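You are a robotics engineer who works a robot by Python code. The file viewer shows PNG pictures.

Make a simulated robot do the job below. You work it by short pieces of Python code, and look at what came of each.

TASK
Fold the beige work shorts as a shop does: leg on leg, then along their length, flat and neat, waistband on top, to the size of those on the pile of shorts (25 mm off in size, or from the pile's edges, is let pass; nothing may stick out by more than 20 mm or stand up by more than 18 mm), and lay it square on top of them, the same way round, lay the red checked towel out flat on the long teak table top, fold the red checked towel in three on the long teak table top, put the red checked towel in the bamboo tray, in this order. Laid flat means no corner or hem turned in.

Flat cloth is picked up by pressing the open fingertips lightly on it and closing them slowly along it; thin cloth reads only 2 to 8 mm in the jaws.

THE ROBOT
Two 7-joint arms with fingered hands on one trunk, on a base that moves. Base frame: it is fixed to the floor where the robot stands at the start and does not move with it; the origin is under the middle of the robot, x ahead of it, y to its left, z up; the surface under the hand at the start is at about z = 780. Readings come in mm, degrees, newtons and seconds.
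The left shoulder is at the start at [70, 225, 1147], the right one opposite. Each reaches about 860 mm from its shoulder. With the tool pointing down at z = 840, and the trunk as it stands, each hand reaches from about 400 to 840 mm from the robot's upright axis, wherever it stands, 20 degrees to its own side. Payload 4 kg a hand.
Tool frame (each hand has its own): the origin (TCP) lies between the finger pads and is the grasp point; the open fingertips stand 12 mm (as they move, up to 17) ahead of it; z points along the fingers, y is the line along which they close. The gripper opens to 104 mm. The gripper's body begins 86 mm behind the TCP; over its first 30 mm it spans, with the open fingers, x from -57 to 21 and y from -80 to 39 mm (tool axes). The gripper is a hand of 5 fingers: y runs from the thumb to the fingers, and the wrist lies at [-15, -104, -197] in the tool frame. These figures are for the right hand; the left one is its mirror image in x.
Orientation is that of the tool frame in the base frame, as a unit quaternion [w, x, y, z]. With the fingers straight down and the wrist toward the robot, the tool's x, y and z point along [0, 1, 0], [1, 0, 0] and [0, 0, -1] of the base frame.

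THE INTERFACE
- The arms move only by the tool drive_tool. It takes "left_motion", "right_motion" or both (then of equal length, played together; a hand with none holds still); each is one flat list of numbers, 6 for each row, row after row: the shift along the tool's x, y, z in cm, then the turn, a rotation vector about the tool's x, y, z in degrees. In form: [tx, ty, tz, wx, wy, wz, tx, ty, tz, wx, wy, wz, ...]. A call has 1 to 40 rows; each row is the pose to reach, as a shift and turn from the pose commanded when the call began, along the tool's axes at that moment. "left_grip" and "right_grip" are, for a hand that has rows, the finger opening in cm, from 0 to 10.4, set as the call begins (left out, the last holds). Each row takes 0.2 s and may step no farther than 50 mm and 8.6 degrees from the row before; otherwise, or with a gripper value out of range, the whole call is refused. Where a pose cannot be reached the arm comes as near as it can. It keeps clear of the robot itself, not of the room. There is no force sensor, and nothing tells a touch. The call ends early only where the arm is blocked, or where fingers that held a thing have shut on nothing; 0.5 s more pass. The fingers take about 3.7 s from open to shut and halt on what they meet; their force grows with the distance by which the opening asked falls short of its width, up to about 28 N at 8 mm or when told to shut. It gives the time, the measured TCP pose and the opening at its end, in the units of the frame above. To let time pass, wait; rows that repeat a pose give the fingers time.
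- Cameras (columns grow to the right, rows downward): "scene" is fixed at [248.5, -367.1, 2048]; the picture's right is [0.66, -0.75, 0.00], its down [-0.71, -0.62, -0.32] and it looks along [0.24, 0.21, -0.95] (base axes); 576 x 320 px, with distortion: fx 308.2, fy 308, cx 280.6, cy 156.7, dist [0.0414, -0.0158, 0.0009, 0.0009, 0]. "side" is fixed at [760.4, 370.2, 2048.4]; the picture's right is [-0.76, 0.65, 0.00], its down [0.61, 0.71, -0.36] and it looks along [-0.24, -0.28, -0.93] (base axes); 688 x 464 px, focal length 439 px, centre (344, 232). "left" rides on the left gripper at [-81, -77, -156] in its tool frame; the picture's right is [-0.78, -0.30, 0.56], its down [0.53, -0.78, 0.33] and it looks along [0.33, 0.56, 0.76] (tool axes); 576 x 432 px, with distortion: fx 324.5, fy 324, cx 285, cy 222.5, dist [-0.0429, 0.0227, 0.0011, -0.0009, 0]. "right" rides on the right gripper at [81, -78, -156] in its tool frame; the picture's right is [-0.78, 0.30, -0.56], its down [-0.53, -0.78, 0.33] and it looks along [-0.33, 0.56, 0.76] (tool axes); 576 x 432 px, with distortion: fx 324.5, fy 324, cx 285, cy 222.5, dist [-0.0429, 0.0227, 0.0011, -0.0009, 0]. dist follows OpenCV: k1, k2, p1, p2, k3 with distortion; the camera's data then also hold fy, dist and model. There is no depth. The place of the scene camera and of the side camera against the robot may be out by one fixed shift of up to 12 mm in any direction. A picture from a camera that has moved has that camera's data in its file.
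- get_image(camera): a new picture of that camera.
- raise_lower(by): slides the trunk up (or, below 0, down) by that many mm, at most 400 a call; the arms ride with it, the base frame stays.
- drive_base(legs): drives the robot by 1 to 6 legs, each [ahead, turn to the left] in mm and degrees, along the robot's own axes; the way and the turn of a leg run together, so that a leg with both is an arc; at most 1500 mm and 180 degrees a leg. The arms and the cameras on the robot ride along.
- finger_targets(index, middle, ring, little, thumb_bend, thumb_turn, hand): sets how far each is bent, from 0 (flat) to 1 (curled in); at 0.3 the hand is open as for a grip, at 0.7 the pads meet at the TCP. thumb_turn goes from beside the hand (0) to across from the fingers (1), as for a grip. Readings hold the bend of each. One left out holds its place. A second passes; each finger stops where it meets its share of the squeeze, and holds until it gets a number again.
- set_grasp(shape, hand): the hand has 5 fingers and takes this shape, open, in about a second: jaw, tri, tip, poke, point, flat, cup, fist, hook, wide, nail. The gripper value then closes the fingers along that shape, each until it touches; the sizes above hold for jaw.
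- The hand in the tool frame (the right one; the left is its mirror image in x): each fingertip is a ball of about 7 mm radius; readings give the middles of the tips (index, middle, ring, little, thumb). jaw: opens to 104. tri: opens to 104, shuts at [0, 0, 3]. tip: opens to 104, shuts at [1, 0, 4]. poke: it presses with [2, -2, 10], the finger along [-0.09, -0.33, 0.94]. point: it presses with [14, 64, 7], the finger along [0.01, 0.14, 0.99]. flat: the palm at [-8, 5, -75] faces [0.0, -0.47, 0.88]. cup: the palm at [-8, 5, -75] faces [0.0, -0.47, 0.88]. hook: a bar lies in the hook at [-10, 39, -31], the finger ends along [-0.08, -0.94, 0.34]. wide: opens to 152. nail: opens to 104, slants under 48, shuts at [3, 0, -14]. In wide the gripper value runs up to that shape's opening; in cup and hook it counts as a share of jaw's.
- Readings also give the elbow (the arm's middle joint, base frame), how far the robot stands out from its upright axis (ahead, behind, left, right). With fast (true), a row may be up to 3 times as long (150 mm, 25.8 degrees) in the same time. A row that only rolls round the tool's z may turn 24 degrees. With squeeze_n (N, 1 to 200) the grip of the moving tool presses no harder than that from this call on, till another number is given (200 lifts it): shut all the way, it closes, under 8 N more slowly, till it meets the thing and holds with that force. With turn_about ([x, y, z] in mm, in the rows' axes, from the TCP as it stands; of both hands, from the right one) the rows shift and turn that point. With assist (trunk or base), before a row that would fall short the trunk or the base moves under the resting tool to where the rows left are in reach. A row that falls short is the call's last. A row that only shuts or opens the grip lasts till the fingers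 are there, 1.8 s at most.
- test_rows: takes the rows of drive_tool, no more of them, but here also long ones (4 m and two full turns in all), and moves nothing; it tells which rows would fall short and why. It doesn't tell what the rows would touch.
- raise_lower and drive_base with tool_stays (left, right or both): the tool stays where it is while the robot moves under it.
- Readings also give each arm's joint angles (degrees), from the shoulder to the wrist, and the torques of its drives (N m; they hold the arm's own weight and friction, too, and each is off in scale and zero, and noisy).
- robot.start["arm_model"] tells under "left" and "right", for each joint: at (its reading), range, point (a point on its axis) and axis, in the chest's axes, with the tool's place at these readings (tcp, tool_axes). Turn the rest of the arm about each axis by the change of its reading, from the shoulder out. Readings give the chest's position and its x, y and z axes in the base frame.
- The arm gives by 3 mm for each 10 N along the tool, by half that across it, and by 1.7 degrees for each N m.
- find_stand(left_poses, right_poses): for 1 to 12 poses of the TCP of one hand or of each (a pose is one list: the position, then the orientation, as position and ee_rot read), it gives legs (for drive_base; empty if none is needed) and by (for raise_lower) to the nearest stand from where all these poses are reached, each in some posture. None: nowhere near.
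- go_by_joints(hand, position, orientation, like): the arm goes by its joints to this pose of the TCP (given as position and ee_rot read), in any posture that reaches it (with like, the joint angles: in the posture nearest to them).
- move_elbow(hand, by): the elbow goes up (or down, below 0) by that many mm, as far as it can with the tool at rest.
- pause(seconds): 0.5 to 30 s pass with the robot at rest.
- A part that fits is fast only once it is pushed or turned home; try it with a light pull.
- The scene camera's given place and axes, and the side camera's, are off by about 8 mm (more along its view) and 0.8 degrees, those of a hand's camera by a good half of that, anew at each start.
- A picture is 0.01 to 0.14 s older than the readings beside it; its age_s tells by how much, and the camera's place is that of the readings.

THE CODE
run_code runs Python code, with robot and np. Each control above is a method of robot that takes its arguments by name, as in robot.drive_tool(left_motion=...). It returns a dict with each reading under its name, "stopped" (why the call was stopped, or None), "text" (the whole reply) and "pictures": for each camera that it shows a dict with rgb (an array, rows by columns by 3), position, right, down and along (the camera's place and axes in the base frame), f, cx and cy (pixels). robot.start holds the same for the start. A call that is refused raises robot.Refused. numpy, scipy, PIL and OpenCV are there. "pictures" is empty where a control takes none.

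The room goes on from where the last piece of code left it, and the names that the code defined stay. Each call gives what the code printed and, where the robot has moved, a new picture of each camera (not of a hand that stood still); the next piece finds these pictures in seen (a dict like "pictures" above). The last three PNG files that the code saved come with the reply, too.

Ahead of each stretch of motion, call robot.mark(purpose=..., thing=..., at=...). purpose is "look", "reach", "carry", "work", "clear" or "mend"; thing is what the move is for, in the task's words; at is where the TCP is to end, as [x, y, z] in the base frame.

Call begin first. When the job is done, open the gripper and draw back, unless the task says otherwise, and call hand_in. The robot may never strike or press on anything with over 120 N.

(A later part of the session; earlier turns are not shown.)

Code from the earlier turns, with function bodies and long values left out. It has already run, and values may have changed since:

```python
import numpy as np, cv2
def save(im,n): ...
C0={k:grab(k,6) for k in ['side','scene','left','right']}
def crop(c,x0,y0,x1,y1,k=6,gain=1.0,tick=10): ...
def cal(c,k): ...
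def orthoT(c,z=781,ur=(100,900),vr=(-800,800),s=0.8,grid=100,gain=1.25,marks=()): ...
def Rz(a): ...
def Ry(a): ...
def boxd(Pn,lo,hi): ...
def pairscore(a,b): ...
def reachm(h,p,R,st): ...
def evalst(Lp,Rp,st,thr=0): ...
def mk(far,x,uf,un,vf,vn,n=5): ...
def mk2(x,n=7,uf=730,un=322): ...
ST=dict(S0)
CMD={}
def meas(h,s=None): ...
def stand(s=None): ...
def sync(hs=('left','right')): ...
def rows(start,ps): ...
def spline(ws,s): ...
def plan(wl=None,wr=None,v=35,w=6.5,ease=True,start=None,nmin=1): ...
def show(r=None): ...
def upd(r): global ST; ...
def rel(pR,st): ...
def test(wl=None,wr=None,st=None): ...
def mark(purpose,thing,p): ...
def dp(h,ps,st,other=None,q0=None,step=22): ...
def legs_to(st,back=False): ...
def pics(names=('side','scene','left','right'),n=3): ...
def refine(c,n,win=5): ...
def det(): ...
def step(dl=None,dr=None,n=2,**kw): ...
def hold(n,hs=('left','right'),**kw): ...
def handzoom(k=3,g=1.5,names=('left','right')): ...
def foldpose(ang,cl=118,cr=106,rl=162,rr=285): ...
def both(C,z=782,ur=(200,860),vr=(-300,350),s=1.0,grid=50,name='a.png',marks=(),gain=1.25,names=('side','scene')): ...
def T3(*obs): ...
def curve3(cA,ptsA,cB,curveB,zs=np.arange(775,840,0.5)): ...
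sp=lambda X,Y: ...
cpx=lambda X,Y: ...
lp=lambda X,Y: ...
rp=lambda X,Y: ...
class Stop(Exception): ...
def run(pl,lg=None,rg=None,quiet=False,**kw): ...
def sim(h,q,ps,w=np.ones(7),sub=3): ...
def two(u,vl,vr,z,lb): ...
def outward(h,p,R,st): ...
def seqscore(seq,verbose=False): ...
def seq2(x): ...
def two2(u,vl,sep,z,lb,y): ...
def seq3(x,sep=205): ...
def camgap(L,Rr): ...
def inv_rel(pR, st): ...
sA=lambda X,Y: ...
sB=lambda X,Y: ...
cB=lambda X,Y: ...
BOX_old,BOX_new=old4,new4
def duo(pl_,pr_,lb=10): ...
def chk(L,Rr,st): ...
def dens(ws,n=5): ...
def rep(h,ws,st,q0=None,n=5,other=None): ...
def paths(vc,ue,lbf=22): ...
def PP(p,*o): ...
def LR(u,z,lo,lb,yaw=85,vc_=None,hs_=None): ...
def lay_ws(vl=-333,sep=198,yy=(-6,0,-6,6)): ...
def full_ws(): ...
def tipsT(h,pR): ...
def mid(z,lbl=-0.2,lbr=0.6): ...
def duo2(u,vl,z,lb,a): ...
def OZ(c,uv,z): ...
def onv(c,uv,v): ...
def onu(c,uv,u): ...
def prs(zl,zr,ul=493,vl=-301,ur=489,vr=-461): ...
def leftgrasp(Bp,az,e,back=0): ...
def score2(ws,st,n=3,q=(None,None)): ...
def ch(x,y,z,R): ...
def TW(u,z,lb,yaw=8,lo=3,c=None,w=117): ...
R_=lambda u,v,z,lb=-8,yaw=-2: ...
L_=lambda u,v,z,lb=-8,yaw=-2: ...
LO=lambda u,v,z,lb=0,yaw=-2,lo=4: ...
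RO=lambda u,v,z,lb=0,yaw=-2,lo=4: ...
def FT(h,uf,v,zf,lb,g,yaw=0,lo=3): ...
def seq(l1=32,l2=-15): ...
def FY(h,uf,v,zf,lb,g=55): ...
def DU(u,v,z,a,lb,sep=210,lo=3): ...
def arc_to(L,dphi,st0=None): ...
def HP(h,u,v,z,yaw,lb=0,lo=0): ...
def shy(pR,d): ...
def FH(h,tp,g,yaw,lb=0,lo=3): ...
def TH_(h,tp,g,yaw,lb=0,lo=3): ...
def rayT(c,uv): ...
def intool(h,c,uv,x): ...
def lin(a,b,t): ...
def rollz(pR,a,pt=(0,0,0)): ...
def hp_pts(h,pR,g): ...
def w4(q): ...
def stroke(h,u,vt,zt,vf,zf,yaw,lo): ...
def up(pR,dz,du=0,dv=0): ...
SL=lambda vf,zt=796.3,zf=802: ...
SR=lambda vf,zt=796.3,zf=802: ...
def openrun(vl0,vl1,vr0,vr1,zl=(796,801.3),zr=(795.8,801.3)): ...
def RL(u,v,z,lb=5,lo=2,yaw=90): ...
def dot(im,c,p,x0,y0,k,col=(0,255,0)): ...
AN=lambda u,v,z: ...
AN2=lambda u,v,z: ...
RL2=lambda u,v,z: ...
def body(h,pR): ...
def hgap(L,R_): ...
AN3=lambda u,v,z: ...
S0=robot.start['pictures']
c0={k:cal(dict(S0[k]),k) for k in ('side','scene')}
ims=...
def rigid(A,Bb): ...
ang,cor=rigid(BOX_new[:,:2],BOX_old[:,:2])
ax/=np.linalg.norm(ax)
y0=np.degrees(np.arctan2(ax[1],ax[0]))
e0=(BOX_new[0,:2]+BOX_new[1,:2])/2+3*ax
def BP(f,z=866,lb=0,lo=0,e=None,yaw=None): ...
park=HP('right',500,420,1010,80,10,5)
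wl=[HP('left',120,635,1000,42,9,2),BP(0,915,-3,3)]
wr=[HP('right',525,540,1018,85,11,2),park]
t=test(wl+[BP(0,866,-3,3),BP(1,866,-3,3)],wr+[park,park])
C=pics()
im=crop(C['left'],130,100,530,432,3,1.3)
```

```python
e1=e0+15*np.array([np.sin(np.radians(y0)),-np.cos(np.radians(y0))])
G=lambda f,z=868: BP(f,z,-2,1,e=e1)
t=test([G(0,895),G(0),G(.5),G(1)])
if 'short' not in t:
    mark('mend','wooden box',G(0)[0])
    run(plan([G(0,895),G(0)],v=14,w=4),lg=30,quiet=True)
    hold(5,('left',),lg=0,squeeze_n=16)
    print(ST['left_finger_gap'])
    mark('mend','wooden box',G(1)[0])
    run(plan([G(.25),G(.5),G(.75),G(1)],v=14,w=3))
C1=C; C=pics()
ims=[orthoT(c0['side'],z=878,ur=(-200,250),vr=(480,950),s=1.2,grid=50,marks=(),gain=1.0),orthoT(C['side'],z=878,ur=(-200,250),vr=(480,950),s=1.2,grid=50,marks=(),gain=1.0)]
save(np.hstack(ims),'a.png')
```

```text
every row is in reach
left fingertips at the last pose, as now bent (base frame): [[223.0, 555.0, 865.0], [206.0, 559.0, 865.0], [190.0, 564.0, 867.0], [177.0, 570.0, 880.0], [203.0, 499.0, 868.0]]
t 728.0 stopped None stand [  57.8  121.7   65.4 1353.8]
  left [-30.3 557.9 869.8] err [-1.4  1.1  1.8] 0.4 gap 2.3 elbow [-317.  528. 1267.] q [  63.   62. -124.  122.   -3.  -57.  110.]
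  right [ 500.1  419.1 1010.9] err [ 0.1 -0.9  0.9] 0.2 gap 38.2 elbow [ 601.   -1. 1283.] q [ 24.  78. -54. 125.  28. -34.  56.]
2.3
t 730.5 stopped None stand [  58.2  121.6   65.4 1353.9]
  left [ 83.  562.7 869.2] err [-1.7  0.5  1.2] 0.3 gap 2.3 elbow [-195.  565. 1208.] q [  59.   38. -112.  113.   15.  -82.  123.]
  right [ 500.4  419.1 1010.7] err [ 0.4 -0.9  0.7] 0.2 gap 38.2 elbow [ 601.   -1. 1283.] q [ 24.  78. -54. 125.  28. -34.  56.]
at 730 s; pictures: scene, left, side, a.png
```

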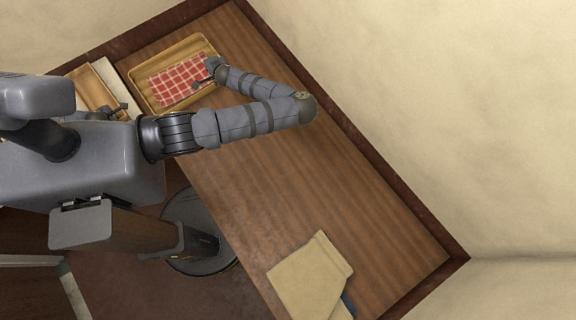

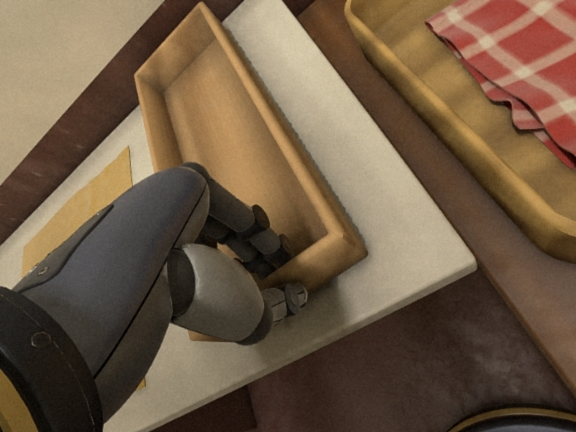

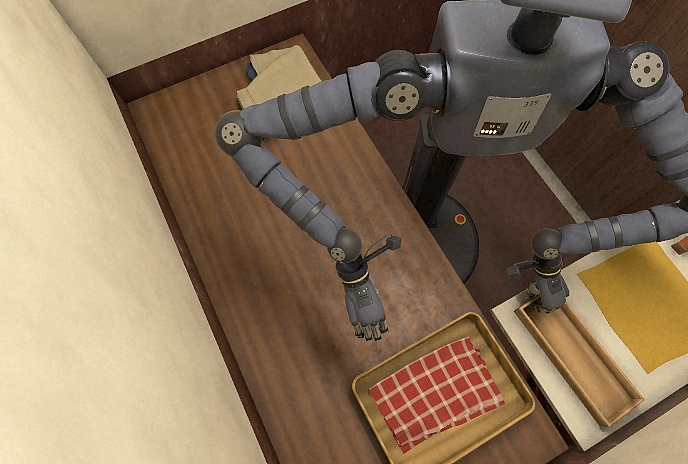

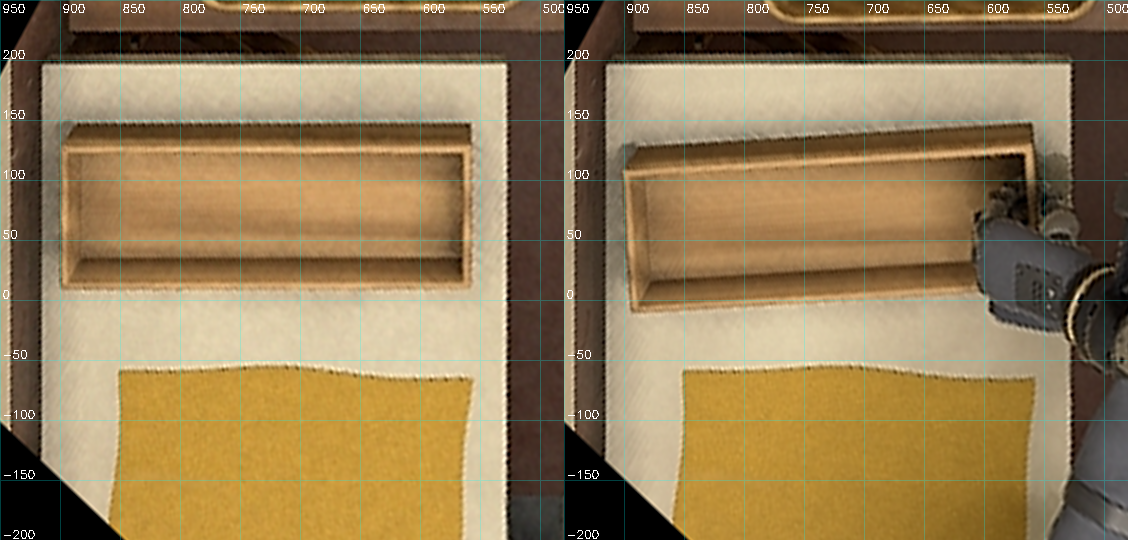

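```python
p,R=CMD['left']; Gf=(p+[1,0,0],Rz(-5)@R)
run(plan([Gf],w=2),quiet=True)
wl=[up(Gf,50),HP('left',110,500,1010,76,6,3)]
print(score2([(w,CMD['right']) for w in [Gf]+wl],stand()))
t=test(wl)
if 'short' not in t:
    mark('clear','wooden box',wl[-1][0])
    hold(4,('left',),lg=32,squeeze_n=200,quiet=True)
    run(plan(wl,v=25))
C1=C; C=pics()
ims=[orthoT(c0['side'],z=878,ur=(-450,250),vr=(480,950),s=1.1,grid=50,marks=(),gain=1.0),orthoT(C['side'],z=878,ur=(-450,250),vr=(480,950),s=1.1,grid=50,marks=(),gain=1.0)]
save(np.hstack(ims),'a.png')
both(C,z=810,ur=(180,600),vr=(-660,-240),s=1.5,name='b.png')
save(crop(C['right'],0,20,330,330,3,1.3),'c.png')
```

```text
(13, 58, 19)
every row is in reach
left fingertips at the last pose, as now bent (base frame): [[229.0, 466.0, 1009.0], [213.0, 472.0, 1008.0], [198.0, 477.0, 1012.0], [183.0, 483.0, 1023.0], [217.0, 452.0, 1009.0]]
t 735.3 stopped None stand [  57.9  121.4   65.4 1352.7]
  left [ 108.2  499.9 1011.8] err [-1.8 -0.1  1.8] 0.2 gap 32.1 elbow [-179.  585. 1246.] q [  69.   37. -111.  140.   14. -102.  119.]
  right [ 500.2  418.9 1011. ] err [ 0.2 -1.1  1. ] 0.2 gap 38.2 elbow [ 601.   -1. 1282.] q [ 24.  78. -54. 125.  28. -35.  55.]
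at 735 s; pictures: scene, left, side, a.png, b.png, c.png
```

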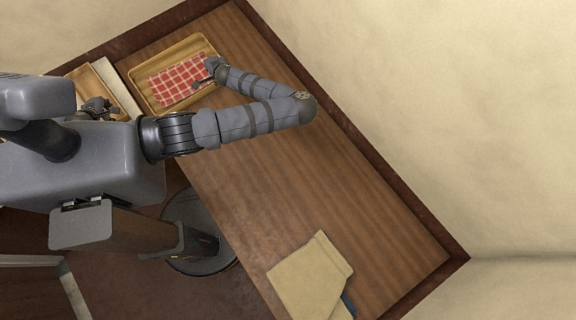

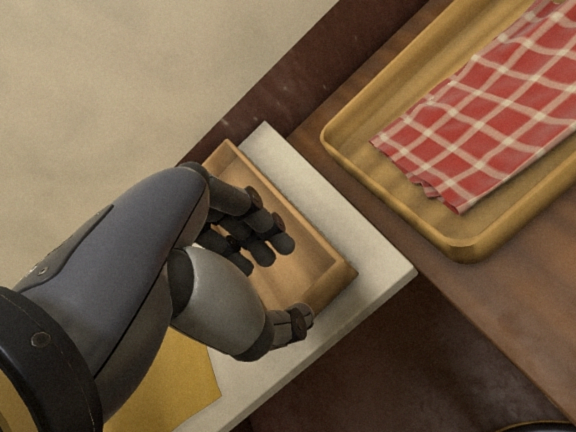

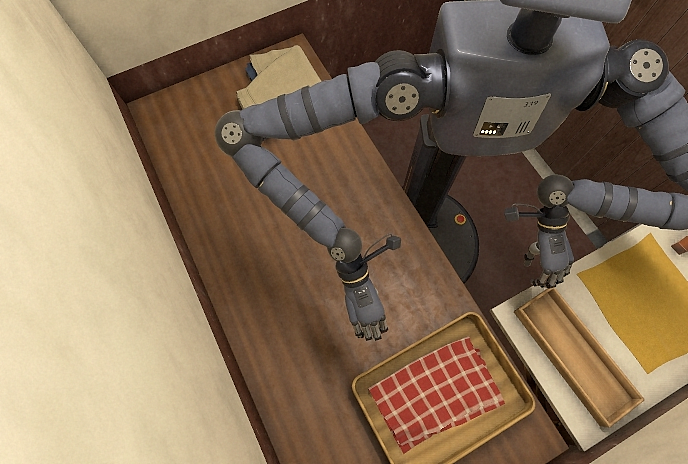

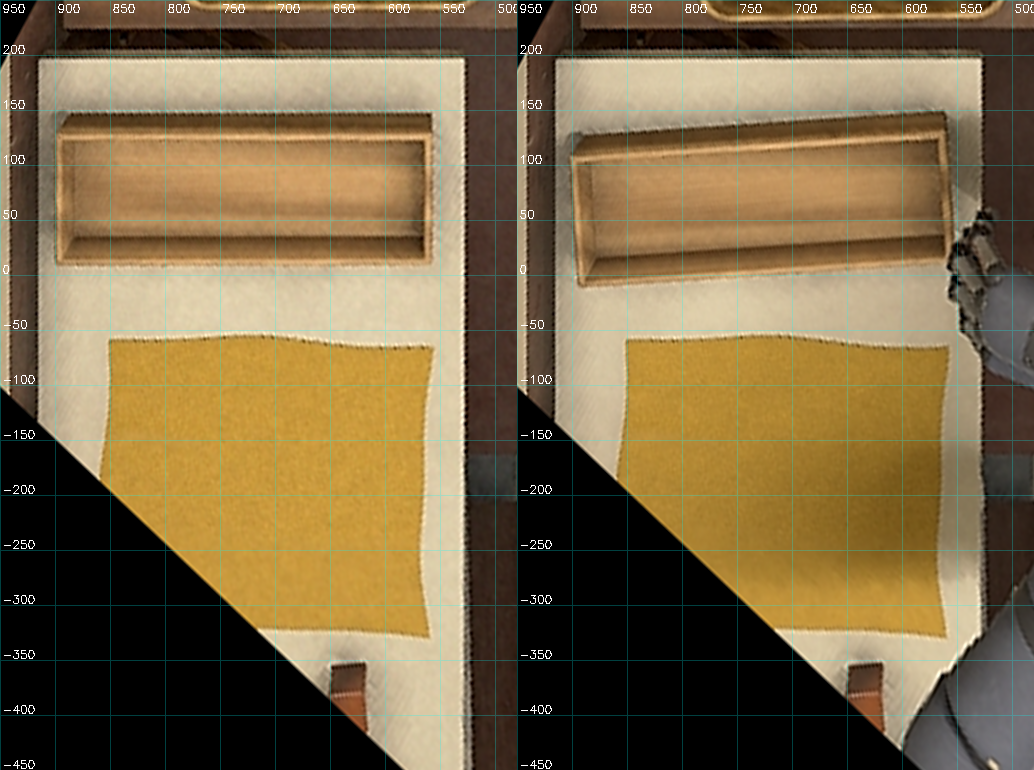

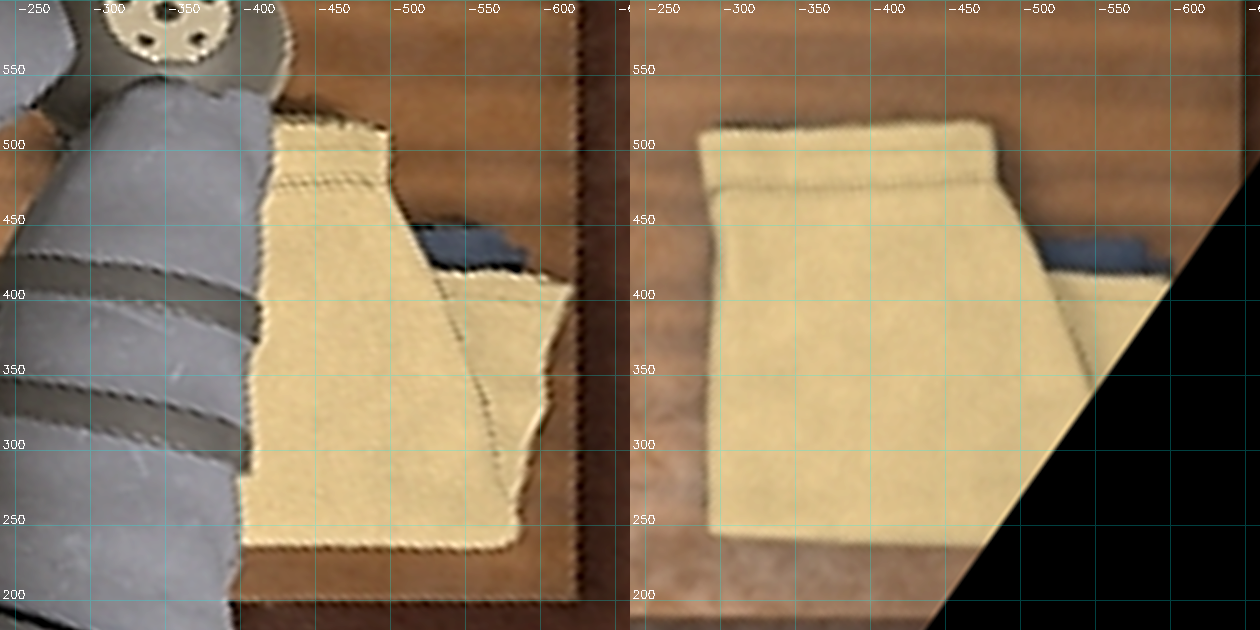

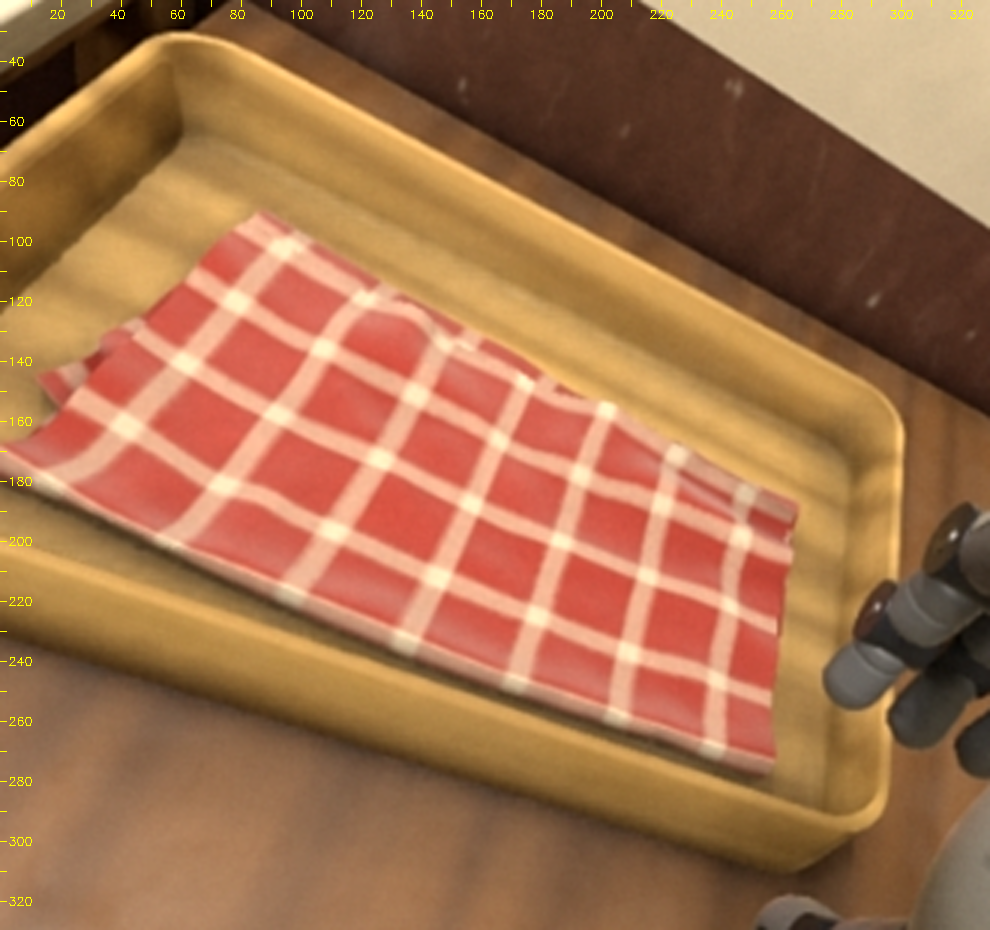

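```python
from PIL import Image
for c in ("scene","side"):
    r = robot.get_image(camera=c)
    p = r["pictures"][c]
    im = Image.fromarray(np.asarray(p["rgb"]).astype(np.uint8))
    im = im.resize((im.width*2, im.height*2), Image.LANCZOS)
    im.save(f"final_{c}.png")
print(r["text"][:1500])
```

```text
taken
at 735 s; pictures: final_scene.png, final_side.png
```

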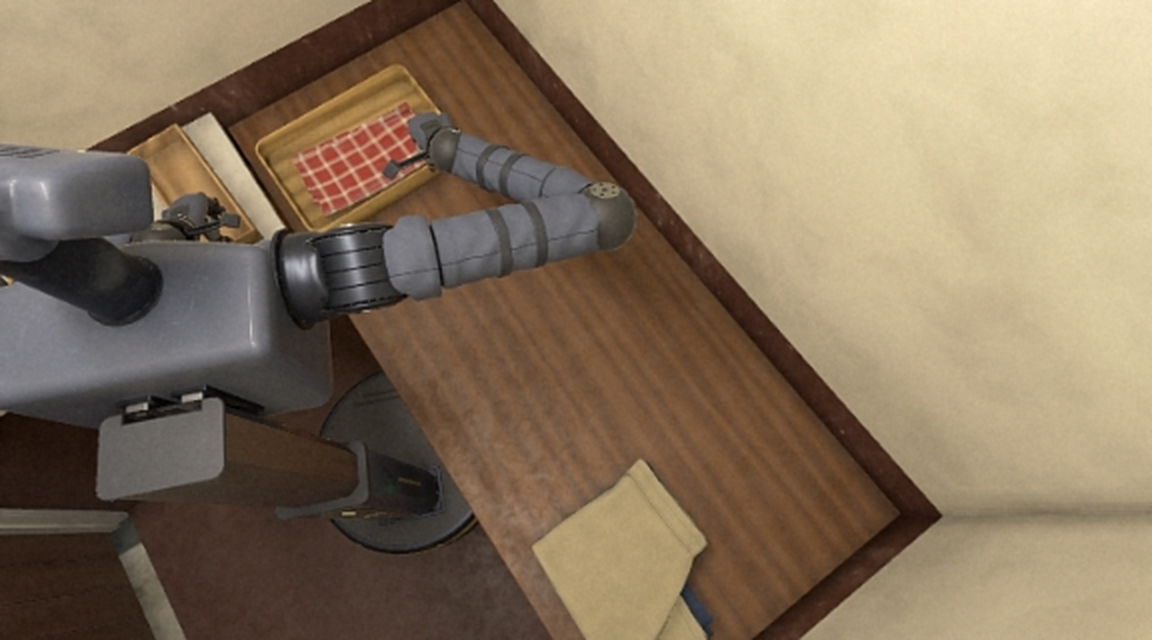

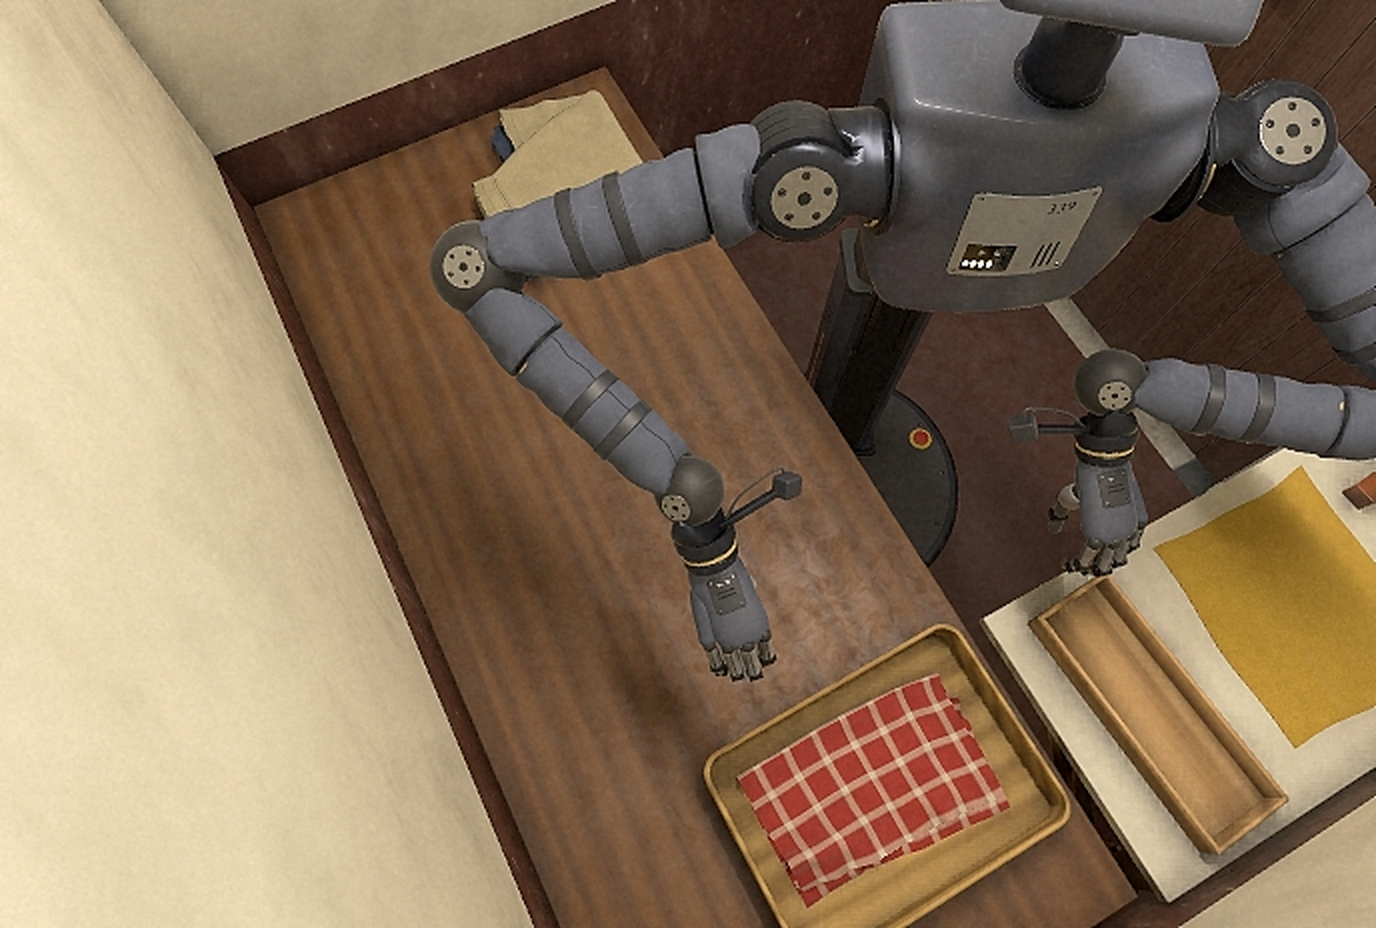

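Request:
hand_in()

```text
Handed in.
```

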